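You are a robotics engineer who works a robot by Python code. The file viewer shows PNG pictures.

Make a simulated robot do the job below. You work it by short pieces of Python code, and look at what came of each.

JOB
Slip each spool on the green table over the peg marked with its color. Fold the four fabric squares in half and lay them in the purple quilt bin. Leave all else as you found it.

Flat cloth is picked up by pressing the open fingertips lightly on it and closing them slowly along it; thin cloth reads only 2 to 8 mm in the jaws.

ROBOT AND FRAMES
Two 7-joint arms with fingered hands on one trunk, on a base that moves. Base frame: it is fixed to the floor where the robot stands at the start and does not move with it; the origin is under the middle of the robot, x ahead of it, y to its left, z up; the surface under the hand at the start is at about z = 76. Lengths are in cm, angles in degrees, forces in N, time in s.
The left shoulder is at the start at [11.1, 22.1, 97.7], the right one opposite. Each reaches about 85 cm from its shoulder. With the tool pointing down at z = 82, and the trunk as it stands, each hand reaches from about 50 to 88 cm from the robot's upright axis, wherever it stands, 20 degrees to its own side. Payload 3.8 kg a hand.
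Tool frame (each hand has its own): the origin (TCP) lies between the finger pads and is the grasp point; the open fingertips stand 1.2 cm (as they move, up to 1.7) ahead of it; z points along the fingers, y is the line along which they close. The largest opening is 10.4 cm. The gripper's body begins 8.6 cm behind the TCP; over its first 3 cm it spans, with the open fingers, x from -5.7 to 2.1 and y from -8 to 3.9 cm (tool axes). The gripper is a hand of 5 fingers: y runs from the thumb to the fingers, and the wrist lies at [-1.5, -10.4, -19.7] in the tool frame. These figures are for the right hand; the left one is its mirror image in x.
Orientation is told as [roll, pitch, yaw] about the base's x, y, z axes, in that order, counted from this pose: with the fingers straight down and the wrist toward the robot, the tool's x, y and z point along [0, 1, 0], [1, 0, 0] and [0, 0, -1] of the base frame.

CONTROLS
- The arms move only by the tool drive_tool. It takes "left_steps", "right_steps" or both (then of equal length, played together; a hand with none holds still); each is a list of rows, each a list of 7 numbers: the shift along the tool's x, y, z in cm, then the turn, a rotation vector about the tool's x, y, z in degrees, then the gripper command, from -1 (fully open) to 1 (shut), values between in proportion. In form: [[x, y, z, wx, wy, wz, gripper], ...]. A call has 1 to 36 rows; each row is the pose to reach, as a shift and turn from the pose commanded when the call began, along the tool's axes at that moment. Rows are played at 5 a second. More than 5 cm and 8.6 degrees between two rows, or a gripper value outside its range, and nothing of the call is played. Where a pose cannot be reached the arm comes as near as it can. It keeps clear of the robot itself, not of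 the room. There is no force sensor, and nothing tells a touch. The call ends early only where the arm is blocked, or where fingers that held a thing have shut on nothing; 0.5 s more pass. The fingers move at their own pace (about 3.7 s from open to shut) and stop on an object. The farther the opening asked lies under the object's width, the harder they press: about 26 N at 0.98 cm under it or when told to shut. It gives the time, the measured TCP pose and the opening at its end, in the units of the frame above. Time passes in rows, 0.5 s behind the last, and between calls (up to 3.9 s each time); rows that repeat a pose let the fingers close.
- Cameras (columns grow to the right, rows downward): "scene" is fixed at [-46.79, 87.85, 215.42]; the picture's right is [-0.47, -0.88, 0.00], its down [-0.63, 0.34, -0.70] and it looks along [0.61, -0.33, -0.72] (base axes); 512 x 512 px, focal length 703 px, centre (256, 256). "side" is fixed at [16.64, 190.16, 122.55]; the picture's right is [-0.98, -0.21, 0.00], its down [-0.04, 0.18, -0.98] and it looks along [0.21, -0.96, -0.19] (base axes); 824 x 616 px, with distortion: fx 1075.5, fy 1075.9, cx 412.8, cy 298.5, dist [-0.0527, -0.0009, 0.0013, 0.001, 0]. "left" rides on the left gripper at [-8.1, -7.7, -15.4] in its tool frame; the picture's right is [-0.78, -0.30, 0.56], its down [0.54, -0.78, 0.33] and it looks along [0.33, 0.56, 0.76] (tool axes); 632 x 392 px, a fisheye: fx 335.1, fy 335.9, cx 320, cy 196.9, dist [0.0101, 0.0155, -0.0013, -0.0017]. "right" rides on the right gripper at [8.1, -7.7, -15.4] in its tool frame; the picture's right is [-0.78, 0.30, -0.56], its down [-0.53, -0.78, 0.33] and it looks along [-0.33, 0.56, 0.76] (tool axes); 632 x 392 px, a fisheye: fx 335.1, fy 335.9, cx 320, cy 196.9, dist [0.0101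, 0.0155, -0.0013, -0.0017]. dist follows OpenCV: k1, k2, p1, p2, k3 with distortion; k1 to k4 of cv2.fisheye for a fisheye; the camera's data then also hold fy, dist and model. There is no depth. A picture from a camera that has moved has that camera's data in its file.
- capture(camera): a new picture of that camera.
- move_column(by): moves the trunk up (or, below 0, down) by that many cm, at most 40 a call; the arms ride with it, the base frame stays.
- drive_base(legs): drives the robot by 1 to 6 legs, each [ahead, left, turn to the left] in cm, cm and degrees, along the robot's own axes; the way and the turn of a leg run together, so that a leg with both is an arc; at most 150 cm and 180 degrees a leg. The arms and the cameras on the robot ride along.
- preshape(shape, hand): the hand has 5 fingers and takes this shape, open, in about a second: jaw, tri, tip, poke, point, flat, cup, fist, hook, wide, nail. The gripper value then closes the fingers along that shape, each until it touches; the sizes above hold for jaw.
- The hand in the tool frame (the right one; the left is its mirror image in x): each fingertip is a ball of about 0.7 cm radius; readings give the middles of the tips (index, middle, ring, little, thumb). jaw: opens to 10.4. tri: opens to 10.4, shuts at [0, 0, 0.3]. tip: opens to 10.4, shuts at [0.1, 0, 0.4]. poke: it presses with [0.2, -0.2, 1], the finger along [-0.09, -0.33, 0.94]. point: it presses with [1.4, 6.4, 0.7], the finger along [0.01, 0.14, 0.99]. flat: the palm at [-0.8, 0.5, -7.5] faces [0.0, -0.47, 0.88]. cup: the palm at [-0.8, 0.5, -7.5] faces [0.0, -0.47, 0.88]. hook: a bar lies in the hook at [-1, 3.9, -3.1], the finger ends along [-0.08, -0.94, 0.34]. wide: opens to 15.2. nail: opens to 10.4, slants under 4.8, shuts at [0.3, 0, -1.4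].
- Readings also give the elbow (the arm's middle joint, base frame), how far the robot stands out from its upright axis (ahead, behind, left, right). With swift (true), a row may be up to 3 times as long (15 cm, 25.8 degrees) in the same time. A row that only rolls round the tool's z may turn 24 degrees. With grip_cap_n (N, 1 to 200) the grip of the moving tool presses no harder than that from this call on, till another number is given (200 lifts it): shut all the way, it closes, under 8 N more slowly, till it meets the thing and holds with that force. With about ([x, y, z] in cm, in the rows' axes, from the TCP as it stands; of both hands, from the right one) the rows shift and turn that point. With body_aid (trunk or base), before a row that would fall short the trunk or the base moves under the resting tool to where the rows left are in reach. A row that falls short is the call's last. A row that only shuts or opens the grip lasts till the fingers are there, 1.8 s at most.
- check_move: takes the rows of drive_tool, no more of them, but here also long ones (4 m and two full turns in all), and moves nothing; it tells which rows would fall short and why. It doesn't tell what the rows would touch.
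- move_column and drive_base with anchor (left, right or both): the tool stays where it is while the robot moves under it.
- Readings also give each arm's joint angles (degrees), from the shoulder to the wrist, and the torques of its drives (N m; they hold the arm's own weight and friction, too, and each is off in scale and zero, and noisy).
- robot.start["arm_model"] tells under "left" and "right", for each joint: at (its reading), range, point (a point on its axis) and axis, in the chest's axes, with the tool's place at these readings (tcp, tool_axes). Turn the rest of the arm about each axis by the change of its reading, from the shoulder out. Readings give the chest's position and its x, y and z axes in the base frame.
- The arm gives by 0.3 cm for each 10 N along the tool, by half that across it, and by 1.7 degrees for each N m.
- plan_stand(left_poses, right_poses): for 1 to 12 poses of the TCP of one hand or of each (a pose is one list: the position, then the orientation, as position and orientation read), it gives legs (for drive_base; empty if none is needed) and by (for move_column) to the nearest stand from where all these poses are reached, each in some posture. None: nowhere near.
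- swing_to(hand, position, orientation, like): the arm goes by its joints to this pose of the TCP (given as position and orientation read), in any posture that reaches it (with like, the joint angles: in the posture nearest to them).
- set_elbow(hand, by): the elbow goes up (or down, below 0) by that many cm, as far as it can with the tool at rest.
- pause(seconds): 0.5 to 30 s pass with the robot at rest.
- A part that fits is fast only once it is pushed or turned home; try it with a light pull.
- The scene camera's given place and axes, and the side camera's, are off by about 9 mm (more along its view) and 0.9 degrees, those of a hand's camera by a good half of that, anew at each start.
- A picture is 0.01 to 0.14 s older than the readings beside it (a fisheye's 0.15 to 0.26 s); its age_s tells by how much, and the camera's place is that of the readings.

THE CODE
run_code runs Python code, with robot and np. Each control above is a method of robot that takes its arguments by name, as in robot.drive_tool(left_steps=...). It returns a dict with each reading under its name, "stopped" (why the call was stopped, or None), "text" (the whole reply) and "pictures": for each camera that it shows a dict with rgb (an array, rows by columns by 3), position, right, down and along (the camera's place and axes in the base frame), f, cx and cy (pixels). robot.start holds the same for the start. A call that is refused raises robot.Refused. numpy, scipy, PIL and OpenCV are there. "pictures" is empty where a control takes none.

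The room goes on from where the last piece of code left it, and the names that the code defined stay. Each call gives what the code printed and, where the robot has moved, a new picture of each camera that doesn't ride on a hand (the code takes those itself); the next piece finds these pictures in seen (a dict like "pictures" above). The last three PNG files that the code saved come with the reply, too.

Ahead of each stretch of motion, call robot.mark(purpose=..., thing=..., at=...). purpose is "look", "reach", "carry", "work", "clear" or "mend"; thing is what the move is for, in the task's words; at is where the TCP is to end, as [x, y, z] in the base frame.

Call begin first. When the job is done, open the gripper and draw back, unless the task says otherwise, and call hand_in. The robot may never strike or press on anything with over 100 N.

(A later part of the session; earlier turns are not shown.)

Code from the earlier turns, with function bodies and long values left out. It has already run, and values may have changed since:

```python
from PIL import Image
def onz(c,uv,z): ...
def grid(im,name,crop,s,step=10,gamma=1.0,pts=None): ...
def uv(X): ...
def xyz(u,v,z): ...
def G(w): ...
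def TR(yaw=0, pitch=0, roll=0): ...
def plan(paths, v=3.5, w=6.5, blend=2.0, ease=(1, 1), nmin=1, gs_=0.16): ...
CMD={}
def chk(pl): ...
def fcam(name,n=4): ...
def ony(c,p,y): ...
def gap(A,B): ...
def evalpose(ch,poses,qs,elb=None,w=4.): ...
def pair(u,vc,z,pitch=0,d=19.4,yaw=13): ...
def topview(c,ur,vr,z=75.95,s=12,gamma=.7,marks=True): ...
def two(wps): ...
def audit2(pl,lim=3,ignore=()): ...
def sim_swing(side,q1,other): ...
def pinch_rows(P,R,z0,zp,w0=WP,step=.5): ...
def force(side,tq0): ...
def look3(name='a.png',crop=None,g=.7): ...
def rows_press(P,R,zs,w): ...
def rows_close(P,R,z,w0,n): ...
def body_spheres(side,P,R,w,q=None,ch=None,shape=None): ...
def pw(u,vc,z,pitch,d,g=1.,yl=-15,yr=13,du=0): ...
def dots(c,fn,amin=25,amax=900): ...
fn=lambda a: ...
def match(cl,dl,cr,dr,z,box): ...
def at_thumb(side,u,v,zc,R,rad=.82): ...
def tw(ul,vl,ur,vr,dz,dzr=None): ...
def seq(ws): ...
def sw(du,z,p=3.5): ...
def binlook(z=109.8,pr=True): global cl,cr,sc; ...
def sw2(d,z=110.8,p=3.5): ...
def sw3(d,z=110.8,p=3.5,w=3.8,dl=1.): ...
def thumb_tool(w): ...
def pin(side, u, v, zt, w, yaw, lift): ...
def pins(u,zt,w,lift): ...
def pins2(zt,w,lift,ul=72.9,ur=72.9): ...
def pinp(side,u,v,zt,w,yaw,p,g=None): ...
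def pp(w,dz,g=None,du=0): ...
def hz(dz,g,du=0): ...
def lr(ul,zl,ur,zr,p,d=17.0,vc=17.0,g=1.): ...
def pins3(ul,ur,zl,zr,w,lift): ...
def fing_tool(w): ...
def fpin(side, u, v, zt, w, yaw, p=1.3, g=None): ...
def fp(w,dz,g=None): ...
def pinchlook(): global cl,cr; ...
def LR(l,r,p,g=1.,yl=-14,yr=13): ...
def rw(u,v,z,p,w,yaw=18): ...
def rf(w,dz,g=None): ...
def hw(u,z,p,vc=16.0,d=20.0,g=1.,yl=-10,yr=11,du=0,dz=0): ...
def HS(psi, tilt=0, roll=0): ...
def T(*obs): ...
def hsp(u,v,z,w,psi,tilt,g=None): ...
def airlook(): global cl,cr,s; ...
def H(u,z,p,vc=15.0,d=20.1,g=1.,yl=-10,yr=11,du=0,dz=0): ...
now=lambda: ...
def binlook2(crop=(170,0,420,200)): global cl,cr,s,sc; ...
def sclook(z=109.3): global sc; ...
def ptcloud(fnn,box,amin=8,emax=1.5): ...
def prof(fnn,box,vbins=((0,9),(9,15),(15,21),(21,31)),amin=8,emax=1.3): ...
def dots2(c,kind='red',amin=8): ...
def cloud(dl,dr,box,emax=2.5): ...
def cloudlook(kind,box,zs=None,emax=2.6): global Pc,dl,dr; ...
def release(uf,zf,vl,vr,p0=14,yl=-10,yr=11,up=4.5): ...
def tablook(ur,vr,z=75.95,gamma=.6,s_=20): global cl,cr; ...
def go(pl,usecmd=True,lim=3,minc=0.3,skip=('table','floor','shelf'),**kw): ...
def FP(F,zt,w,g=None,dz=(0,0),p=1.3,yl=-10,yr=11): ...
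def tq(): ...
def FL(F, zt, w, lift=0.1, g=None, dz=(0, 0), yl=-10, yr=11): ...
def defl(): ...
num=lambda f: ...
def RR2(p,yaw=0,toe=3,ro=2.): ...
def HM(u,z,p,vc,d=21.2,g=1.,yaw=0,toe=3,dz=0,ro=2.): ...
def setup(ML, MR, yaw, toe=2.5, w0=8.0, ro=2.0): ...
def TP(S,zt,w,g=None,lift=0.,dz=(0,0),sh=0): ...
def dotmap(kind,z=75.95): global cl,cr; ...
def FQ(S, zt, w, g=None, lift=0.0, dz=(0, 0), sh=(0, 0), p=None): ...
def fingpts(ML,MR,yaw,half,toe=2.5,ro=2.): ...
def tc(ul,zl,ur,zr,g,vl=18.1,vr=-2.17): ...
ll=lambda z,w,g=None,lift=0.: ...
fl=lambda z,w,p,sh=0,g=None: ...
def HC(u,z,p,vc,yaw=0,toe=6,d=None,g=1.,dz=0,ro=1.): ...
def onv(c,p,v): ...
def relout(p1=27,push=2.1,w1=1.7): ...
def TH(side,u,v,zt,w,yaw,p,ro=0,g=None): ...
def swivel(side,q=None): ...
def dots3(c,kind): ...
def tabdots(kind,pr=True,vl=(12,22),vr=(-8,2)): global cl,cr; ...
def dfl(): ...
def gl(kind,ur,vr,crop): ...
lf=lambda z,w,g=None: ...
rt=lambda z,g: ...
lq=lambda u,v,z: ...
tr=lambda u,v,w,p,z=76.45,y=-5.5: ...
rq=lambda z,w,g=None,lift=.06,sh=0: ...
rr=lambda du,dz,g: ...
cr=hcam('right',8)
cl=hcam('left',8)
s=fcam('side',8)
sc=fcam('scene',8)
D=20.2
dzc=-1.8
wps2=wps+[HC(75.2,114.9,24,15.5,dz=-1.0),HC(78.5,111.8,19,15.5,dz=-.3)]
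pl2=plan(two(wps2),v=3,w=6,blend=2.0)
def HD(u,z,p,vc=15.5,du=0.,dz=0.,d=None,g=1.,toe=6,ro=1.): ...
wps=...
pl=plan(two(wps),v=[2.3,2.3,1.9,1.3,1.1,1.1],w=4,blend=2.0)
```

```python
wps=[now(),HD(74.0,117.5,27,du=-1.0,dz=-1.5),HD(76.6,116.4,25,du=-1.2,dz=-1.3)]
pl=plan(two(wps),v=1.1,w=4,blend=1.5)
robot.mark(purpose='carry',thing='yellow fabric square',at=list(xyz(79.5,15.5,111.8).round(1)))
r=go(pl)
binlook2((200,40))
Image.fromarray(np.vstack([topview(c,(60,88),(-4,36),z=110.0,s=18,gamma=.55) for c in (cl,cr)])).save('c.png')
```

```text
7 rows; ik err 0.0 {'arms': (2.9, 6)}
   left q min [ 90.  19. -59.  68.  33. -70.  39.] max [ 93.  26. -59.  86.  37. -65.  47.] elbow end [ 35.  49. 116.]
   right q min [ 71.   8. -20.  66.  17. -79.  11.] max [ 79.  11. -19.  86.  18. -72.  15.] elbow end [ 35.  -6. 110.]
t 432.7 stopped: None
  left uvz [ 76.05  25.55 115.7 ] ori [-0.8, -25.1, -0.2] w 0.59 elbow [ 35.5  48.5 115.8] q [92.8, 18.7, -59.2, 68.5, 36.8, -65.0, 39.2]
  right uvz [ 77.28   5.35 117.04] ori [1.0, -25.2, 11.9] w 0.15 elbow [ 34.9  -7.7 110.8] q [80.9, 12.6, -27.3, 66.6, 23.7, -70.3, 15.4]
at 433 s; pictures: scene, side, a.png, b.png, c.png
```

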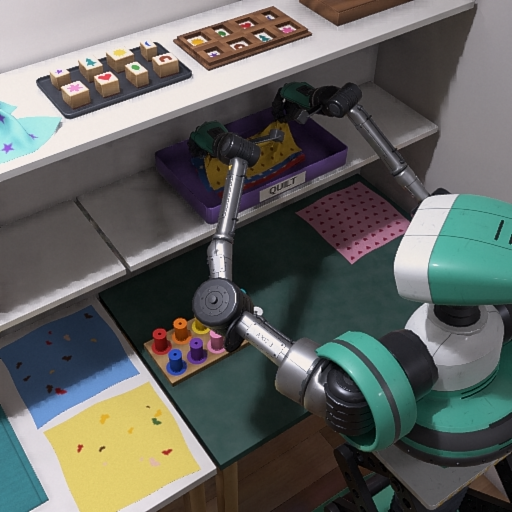

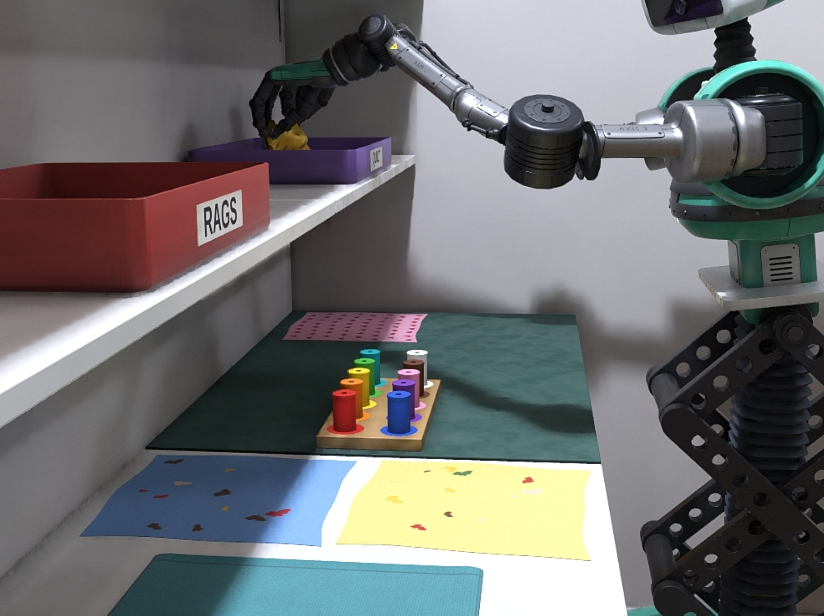

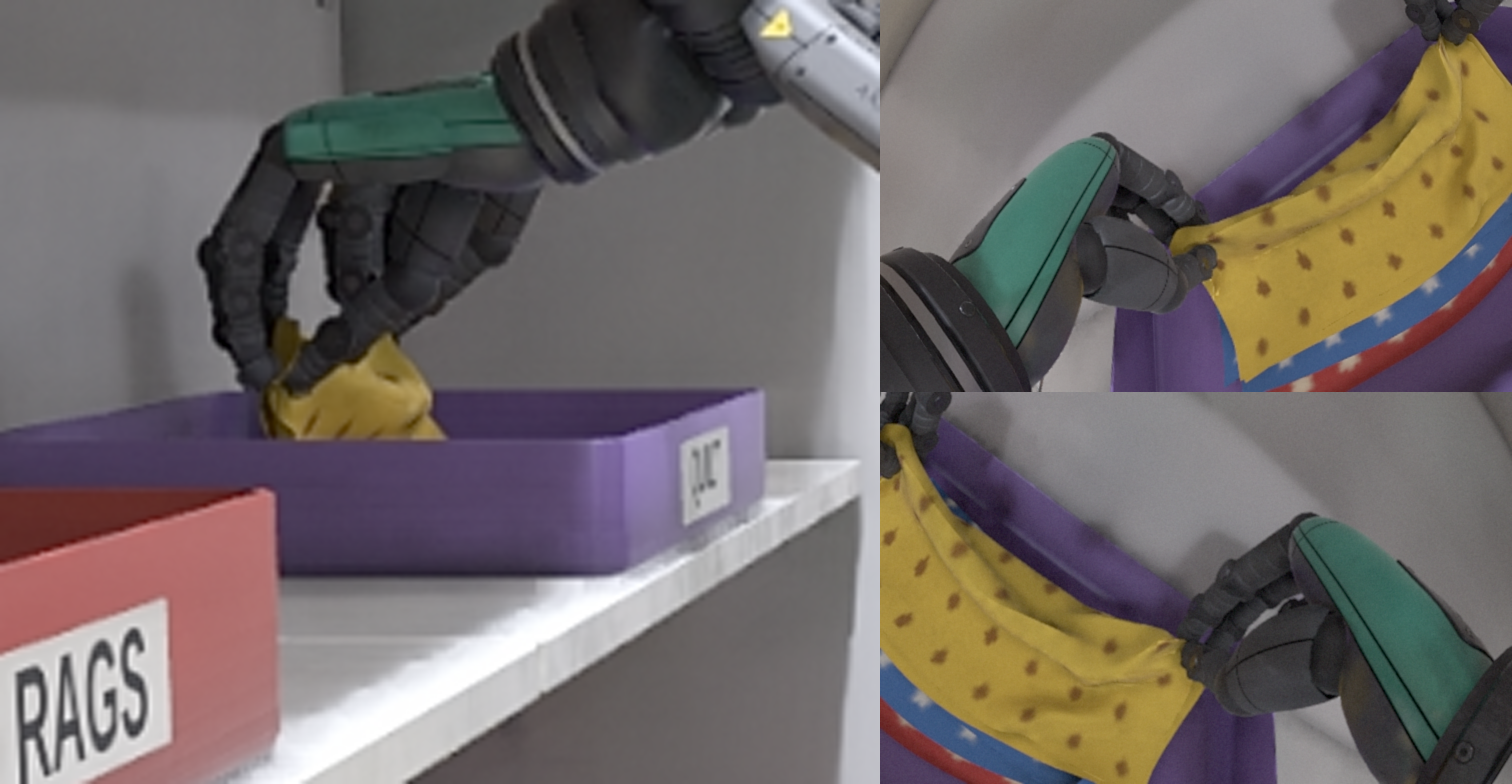

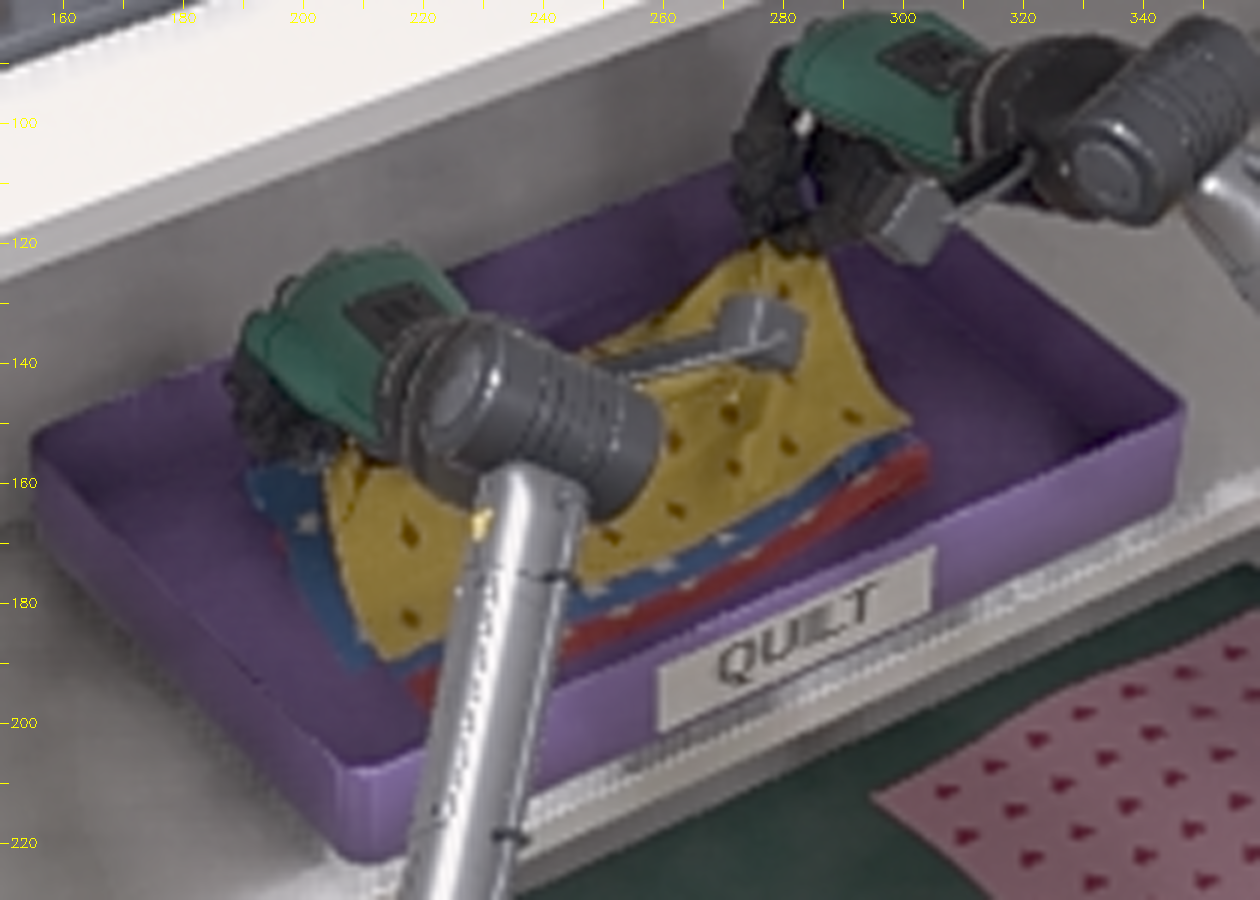

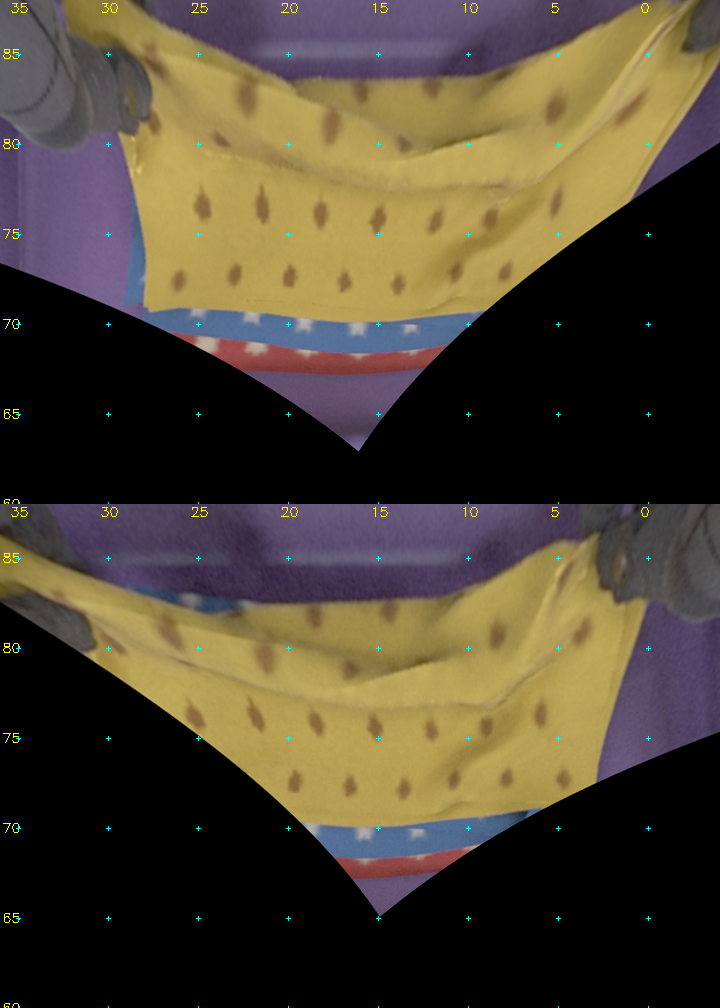

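```python
wps=[now(),HD(78.7,114.2,22,du=-1.5,dz=-.8),HD(80.4,111.9,19,du=-1.8,dz=-.1)]
pl=plan(two(wps),v=1.0,w=4,blend=1.5)
r=go(pl)
binlook2((170,40))
Image.fromarray(np.vstack([topview(c,(60,88),(-4,36),z=110.3,s=18,gamma=.55) for c in (cl,cr)])).save('c.png'); defl()
```

```text
8 rows; ik err 0.0 {'l:shelf': (1.9, 7), 'l:binfloor': (1.6, 7), 'r:shelf': (2.0, 7), 'r:back': (2.2, 7), 'r:binB': (1.8, 7), 'r:binfloor': (1.7, 7), 'arms': (2.6, 7)}
   left q min [ 93.  10. -59.  49.  37. -65.  31.] max [ 95.  18. -59.  67.  41. -60.  39.] elbow end [ 36.  44. 117.]
   right q min [ 81.   6. -28.  43.  24. -70.   9.] max [ 88.  12. -27.  65.  25. -62.  15.] elbow end [ 36.  -4. 114.]
t 434.9 stopped: None
  left uvz [ 79.62  25.54 111.75] ori [-0.9, -18.9, -0.2] w 0.59 elbow [ 36.2  44.1 116.6] q [94.6, 9.8, -58.8, 48.0, 41.2, -60.3, 30.0]
  right uvz [ 81.36   5.37 111.95] ori [1.0, -19.4, 12.1] w 0.15 elbow [ 35.7  -4.5 113.8] q [87.1, 6.6, -28.0, 43.8, 25.2, -62.1, 9.3]
left defl -0.1 w 0.59 [[80.62, 24.87, 111.74], [80.62, 26.55, 111.83], [79.4, 25.45, 111.7]]
right defl 0.0 w 0.15 [[82.13, 6.24, 111.88], [82.21, 4.36, 111.8], [80.97, 5.41, 111.71]]
at 435 s; pictures: scene, side, a.png, b.png, c.png
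```

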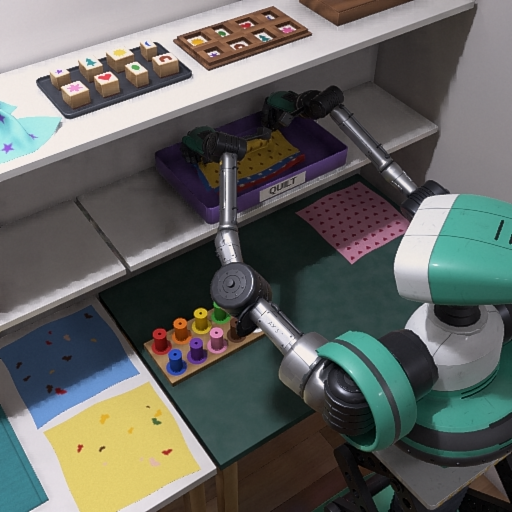

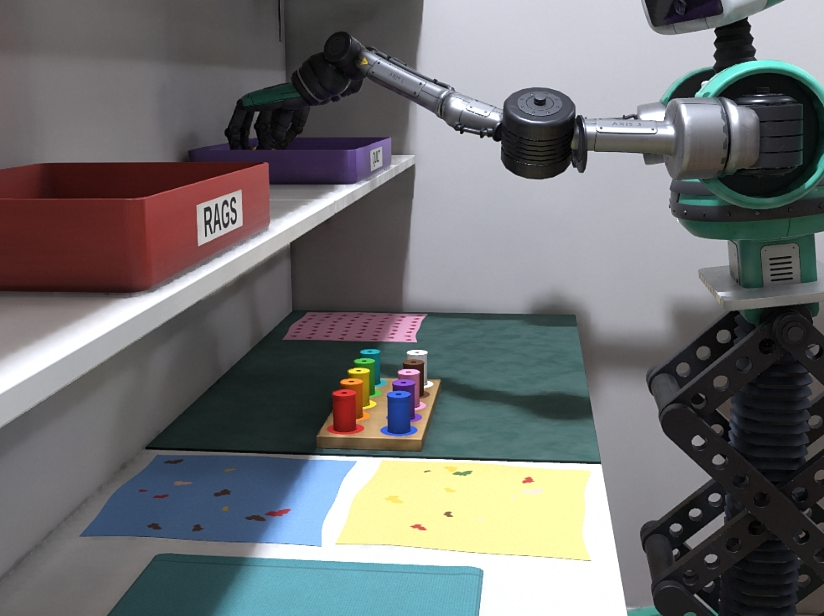

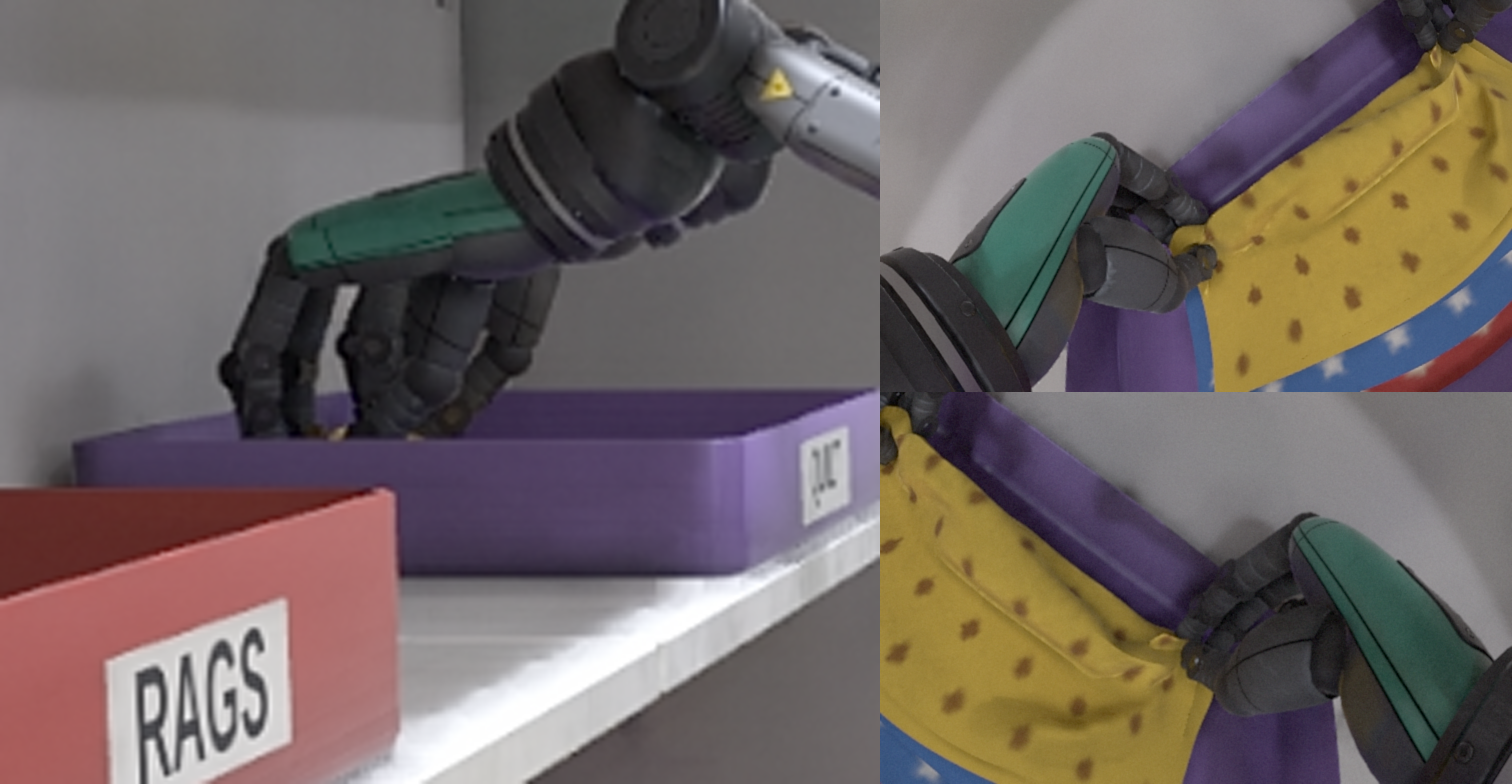

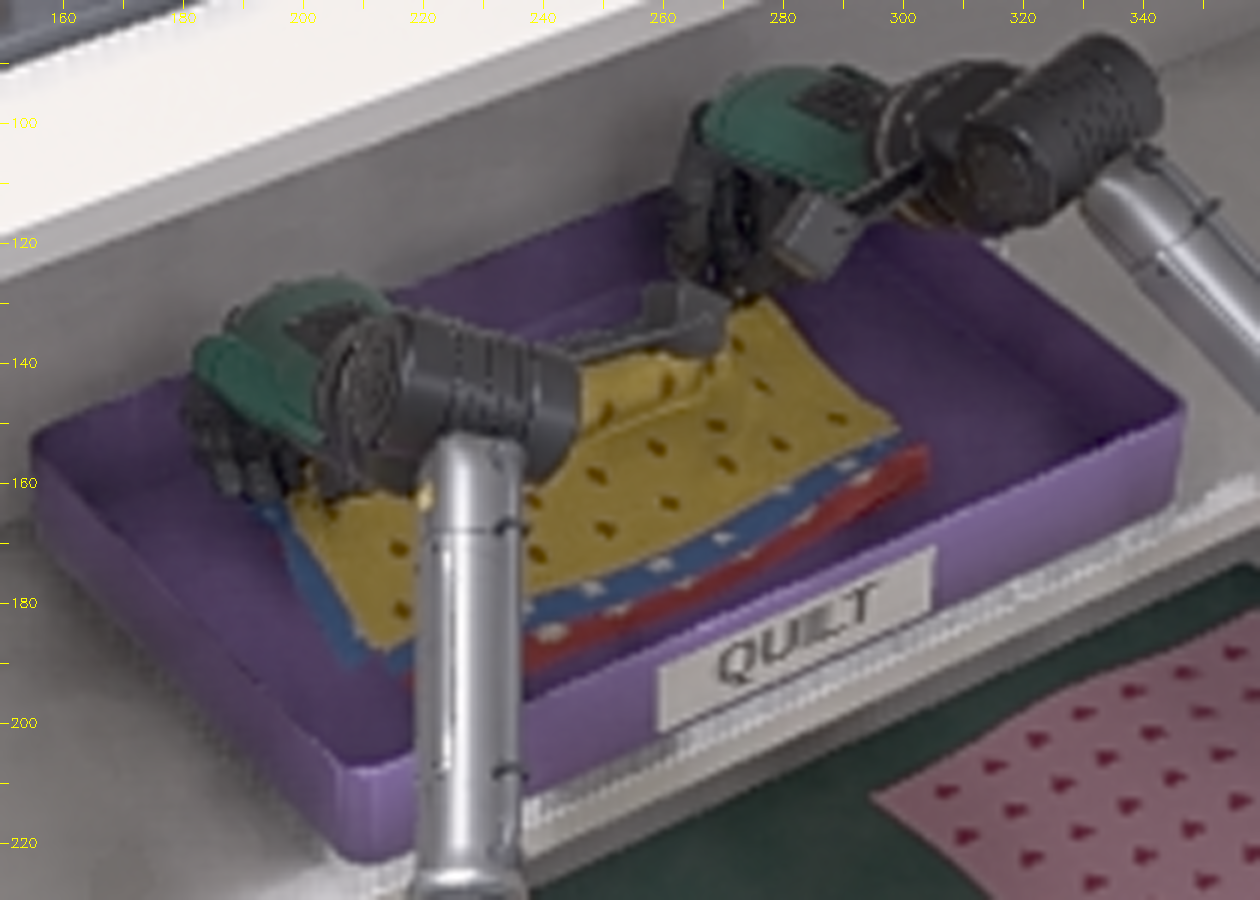

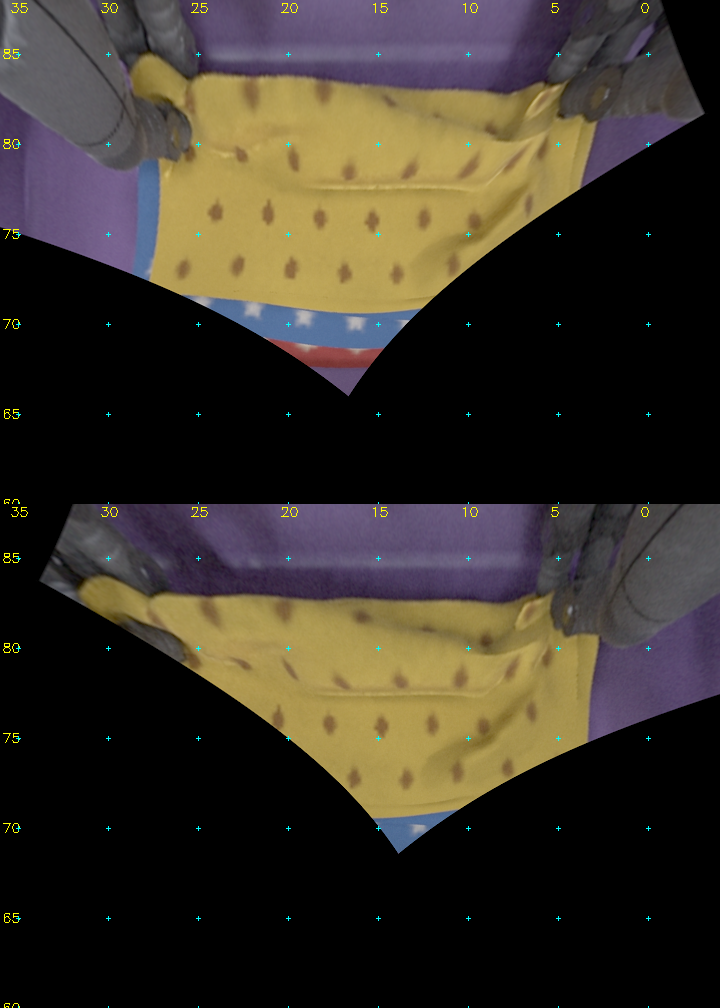

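```python
wl=relout(p1=26,push=1.9,w1=1.6); Pr,Rr_=CMD['right']; pr=uv(Pr)
wr=[]
for du,dz,w,p in [(0,-.1,.7,19),(0,-.2,1.25,19),(0,-.2,1.6,19),(0,-.1,1.6,19.5),(0,.3,1.6,20),(0,.9,1.6,21),(0,1.8,1.6,22),(-.2,3.0,1.6,23),(-.9,4.6,1.6,24)]:
    wr.append((xyz(pr[0]+du,pr[1],pr[2]+dz),RR2(p,0,6,1.)[1],G(w)))
ws=[(a[0],b) for a,b in zip(wl,wr)]
pl=seq(ws); g_=G(1.6)
pl2=plan(two([ws[-1],HD(73,119.5,24,g=g_,d=20.6)]),v=2.3,w=4,ease=(0,1))
pl={k:pl[k]+pl2[k] for k in pl}
robot.mark(purpose='clear',thing='yellow fabric square',at=list(xyz(73,15.5,119.5).round(1)))
r=go(pl)
if r:
    binlook2((200,40))
    Image.fromarray(np.vstack([topview(c,(60,88),(-4,36),z=110.3,s=18,gamma=.55) for c in (cl,cr)])).save('c.png')
```

```text
14 rows; ik err 0.0 {'l:shelf': (1.7, 1), 'l:back': (2.1, 6), 'l:binB': (1.6, 5), 'l:binfloor': (1.4, 1), 'r:shelf': (1.5, 2), 'r:back': (2.1, 3), 'r:binB': (1.4, 2), 'r:binfloor': (1.2, 2), 'arms': (2.4, 7)}
   left q min [ 93.   8. -60.  44.  36. -72.  30.] max [ 98.  21. -57.  74.  40. -53.  39.] elbow end [ 35.  50. 117.]
   right q min [ 80.   6. -28.  43.  24. -80.   9.] max [ 87.  15. -26.  77.  25. -62.  18.] elbow end [ 35.  -9. 110.]
t 438.1 stopped: None
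  left uvz [ 73.1   25.75 119.43] ori [-0.9, -24.1, 0.1] w 1.6 elbow [ 35.3  49.6 117.2] q [95.7, 20.6, -57.5, 73.9, 39.4, -72.2, 39.7]
  right uvz [ 73.07   5.05 119.38] ori [0.8, -24.1, 12.0] w 1.62 elbow [ 34.6  -8.8 110.2] q [79.4, 14.9, -25.4, 77.5, 24.4, -80.0, 17.0]
at 438 s; pictures: scene, side, a.png, b.png, c.png
```

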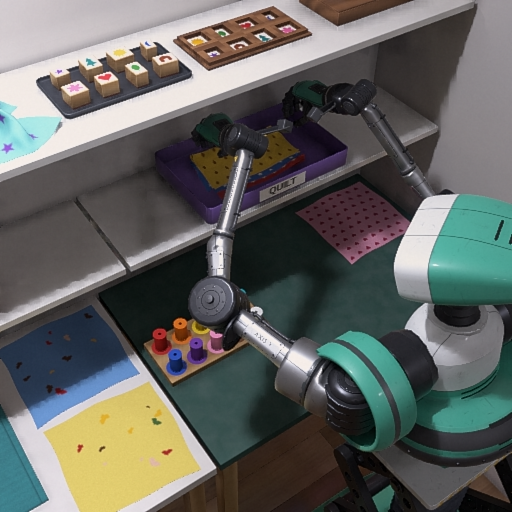

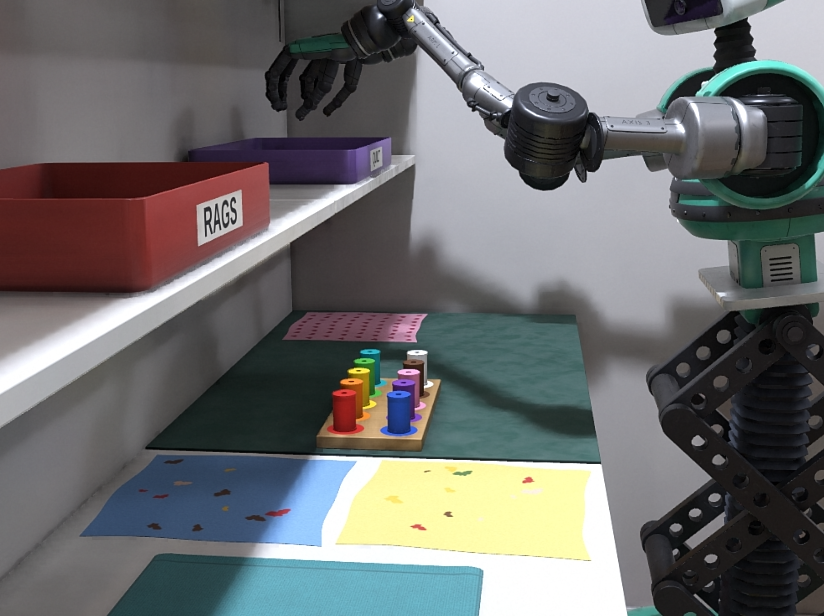

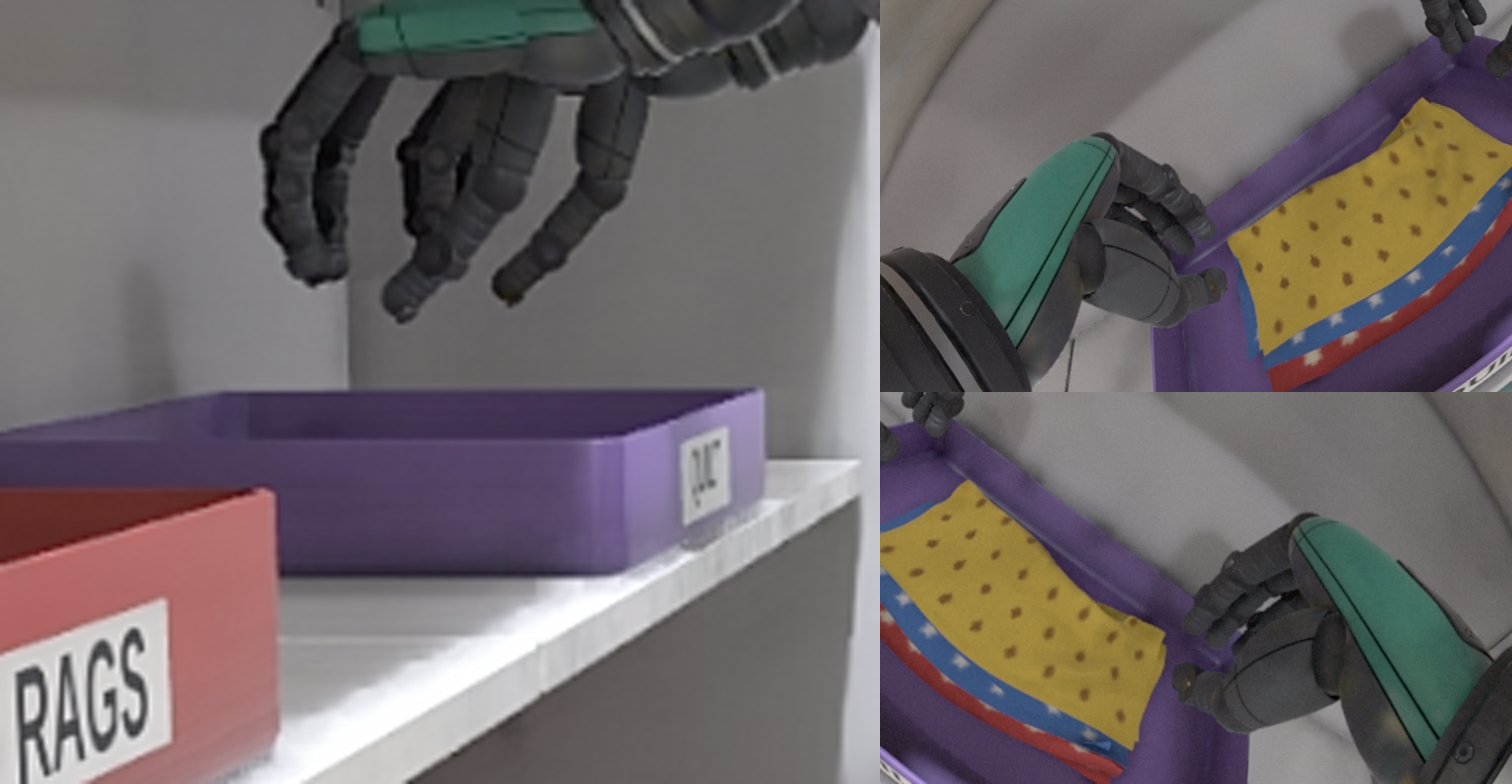

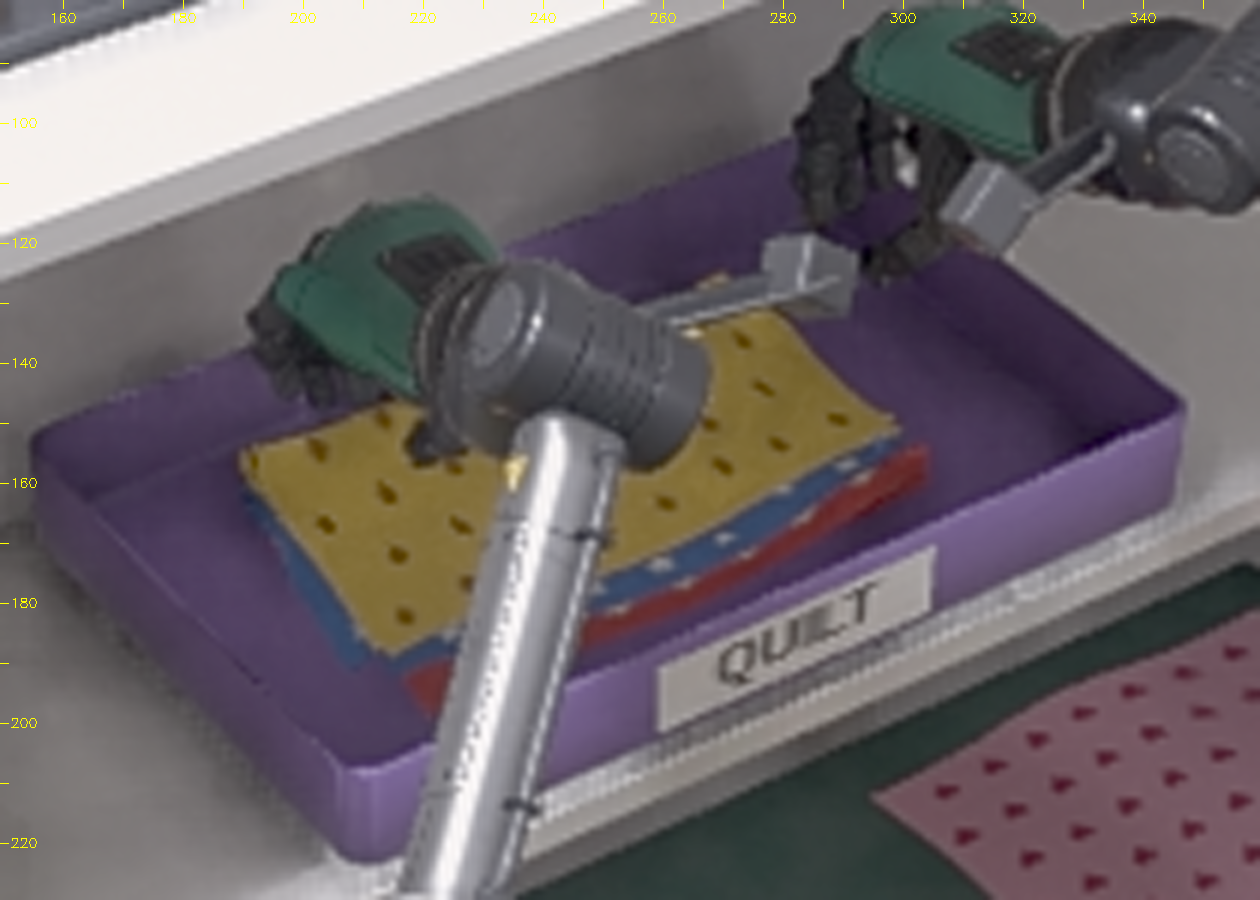

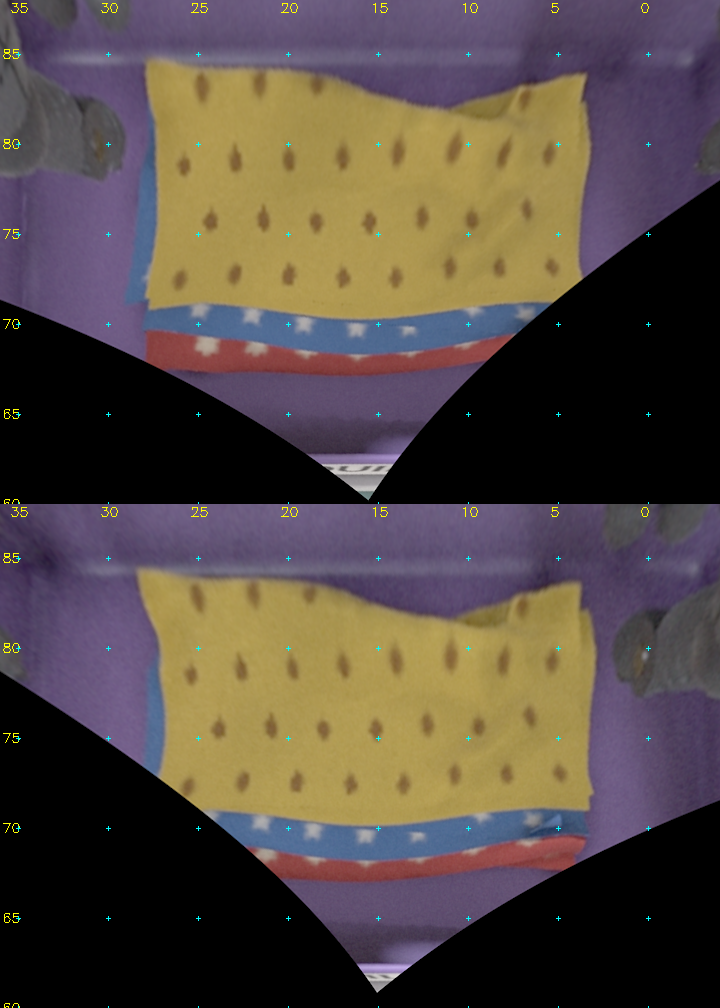

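```python
a=grid(cr['rgb'],None,(150,290,290,392),7,gamma=.55,step=0); Image.fromarray(a).save('a.png')
sc=fcam('scene',8); Image.fromarray(topview(sc,(52,90),(-36,0),z=75.9,s=20,gamma=.8)).save('b.png')
T0=np.array([65.0,-9.7]); dP=np.array([-.516,.857]); T1=T0+30.5*dP; print(T1)
WP=8.0; gP=G(WP)
Lw=(xyz(50.5,33,103),TR(-4,14,-2),gP)
e1=HD(62,118.3,21,g=G(3),d=21); e2=HD(53.0,116,25,g=G(4.5),d=23.5,vc=14.5)
wps=[now(),e1,e2,(Lw,(xyz(52.0,-2,101),TR(4,18,1),gP)),(Lw,TH('right',57.5,-8,86,WP,1,9)),(Lw,TH('right',T0[0]-.6,T0[1],79,WP,0,5.5)),(Lw,TH('right',T0[0],T0[1],77.0,WP,0,5))]
pl=plan(two(wps),v=[3.5,3.5,3.8,3.8,3,1.2],w=5,blend=2.5)
w_=audit2(pl,4); print(chk(pl))
wps2=wps+[(Lw,TH('right',T1[0],T1[1],76.5,WP,0,5))]
pl2=plan(two(wps2),v=4.6,w=7,blend=2.5); w_=audit2(pl2,5); print(chk(pl2))
```

```text
[49.262  16.4385]
22 rows; ik err 0.0 {'l:binF': (3.2, 2), 'r:shelf': (3.4, 9), 'r:table': (0.5, 21), 'r:binF': (3.2, 2), 'arms': (3.1, 0)}
   left q min [ 69.  23. -57.  79.  40. -94.  41.] max [ 95.  58. -54. 135.  42. -75.  64.] elbow end [ 24.  65. 110.]
   right q min [  24.   16.  -25.   65.   25. -102.    8.] max [ 78.  36.  -7. 135.  30. -54.  29.] elbow end [ 25. -13.  96.]
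every row is in reach
23 rows; ik err 0.0 {'l:shelf': (4.5, 7), 'l:binF': (3.1, 2), 'r:shelf': (3.4, 7), 'r:table': (-0.0, 22), 'r:binF': (3.1, 2), 'r:binR': (4.8, 7), 'r:binfloor': (4.8, 7), 'arms': (3.1, 0)}
   left q min [ 69.  23. -57.  80.  40. -94.  42.] max [ 95.  58. -54. 135.  42. -76.  64.] elbow end [ 24.  65. 110.]
   right q min [  22.    8.  -37.   71.  -10. -102.   10.] max [ 77.  36.  -7. 135.  29. -56.  39.] elbow end [17. -5. 89.]
every row is in reach
at 438 s; pictures: scene, side, a.png, b.png
```

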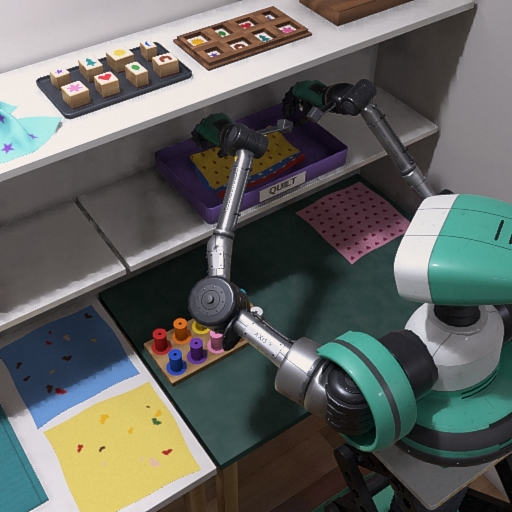

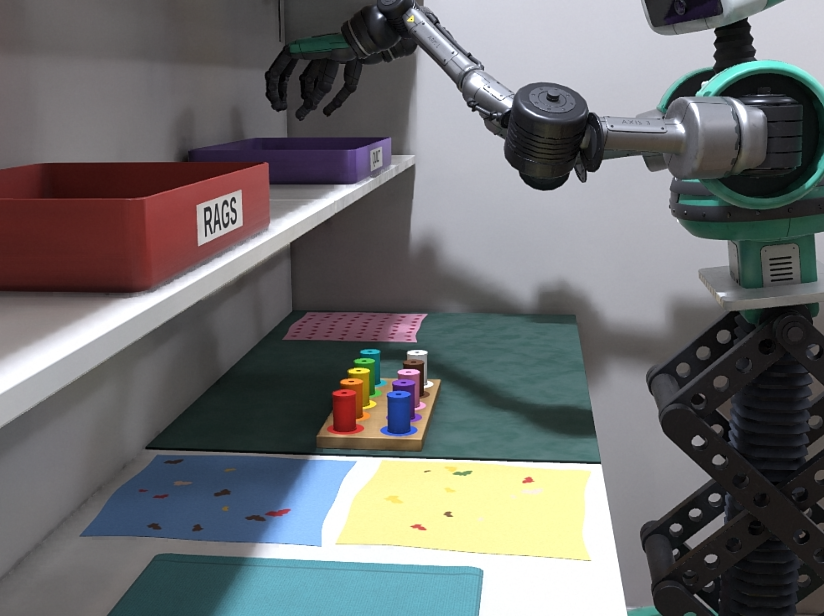

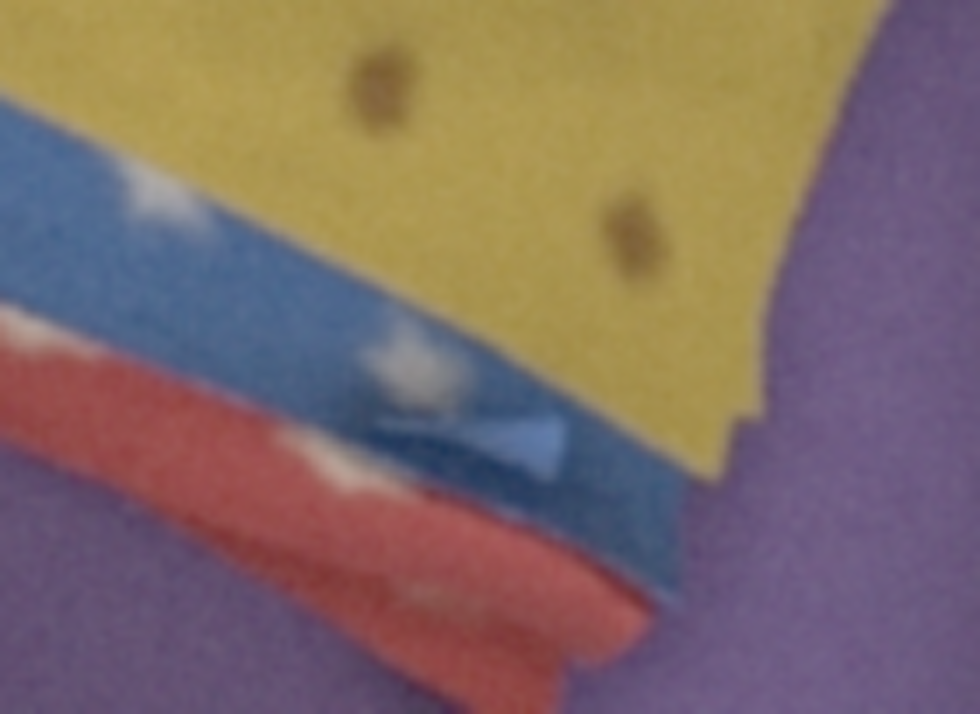

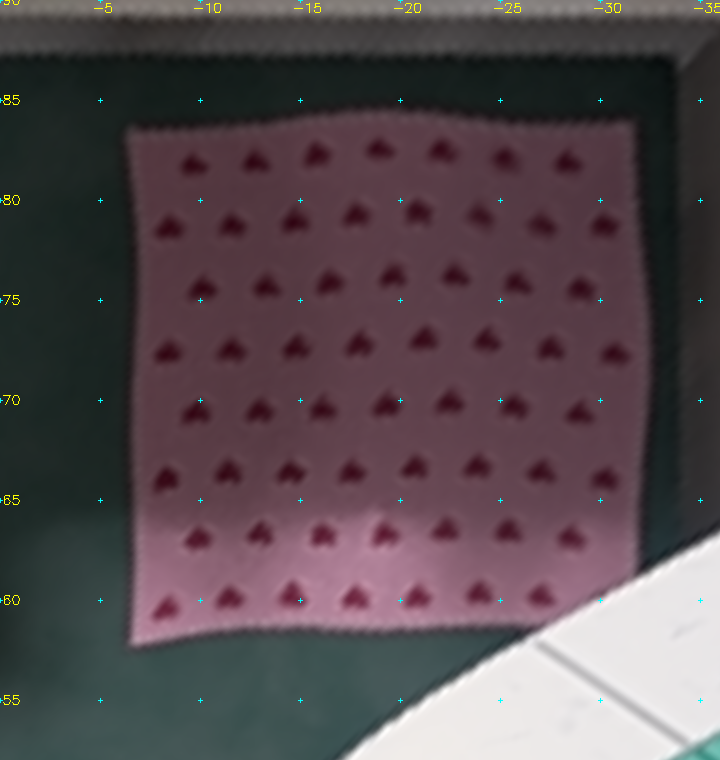

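```python
pl['left'].append(pl['left'][-1]); pl['right'].append(TH('right',T0[0],T0[1],76.5,WP,0,5))
robot.mark(purpose='reach',thing='pink fabric square',at=list(pl['right'][-1][0].round(1)))
r=go(pl); defl()
tablook((50,88),(-34,4),s_=14); o=tabdots('pink',vr=(-14,-5))
```

```text
23 rows; ik err 0.0 {'r:table': (-0.0, 22)}
   left q min [ 69.  23. -57.  79.  40. -94.  41.] max [ 95.  58. -54. 135.  42. -75.  64.] elbow end [ 24.  65. 110.]
   right q min [  24.   16.  -25.   64.   25. -102.    7.] max [ 78.  36.  -7. 135.  30. -53.  29.] elbow end [ 25. -13.  96.]
t 443.2 stopped: None
  left uvz [ 50.48  32.95 103.01] ori [-2.1, -14.1, 2.0] w 8.11 elbow [ 23.5  65.2 110. ] q [70.5, 58.1, -56.1, 134.6, 41.8, -83.5, 64.3]
  right uvz [69.78 -9.81 77.28] ori [0.0, -5.0, 6.0] w 8.2 elbow [ 24.8 -13.3  96. ] q [43.3, 23.5, -20.1, 64.2, 25.5, -52.7, 7.4]
left defl 0.01 w 8.11 [[55.04, 32.02, 103.76], [55.21, 33.8, 103.69], [45.88, 33.23, 101.53]]
right defl 0.08 w 8.2 [[74.45, -9.17, 77.3], [74.41, -10.89, 77.26], [64.99, -9.91, 76.59]]
left 
right (62.80 -9.9) (63.42 -12.9) (64.25 -9.9) (65.70 -8.3) (68.99 -9.8) (71.88 -8.4) (72.07 -11.5) (74.93 -10.5) (77.93 -8.4) (80.95 -9.5)
at 443 s; pictures: scene, side, a.png, b.png
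```

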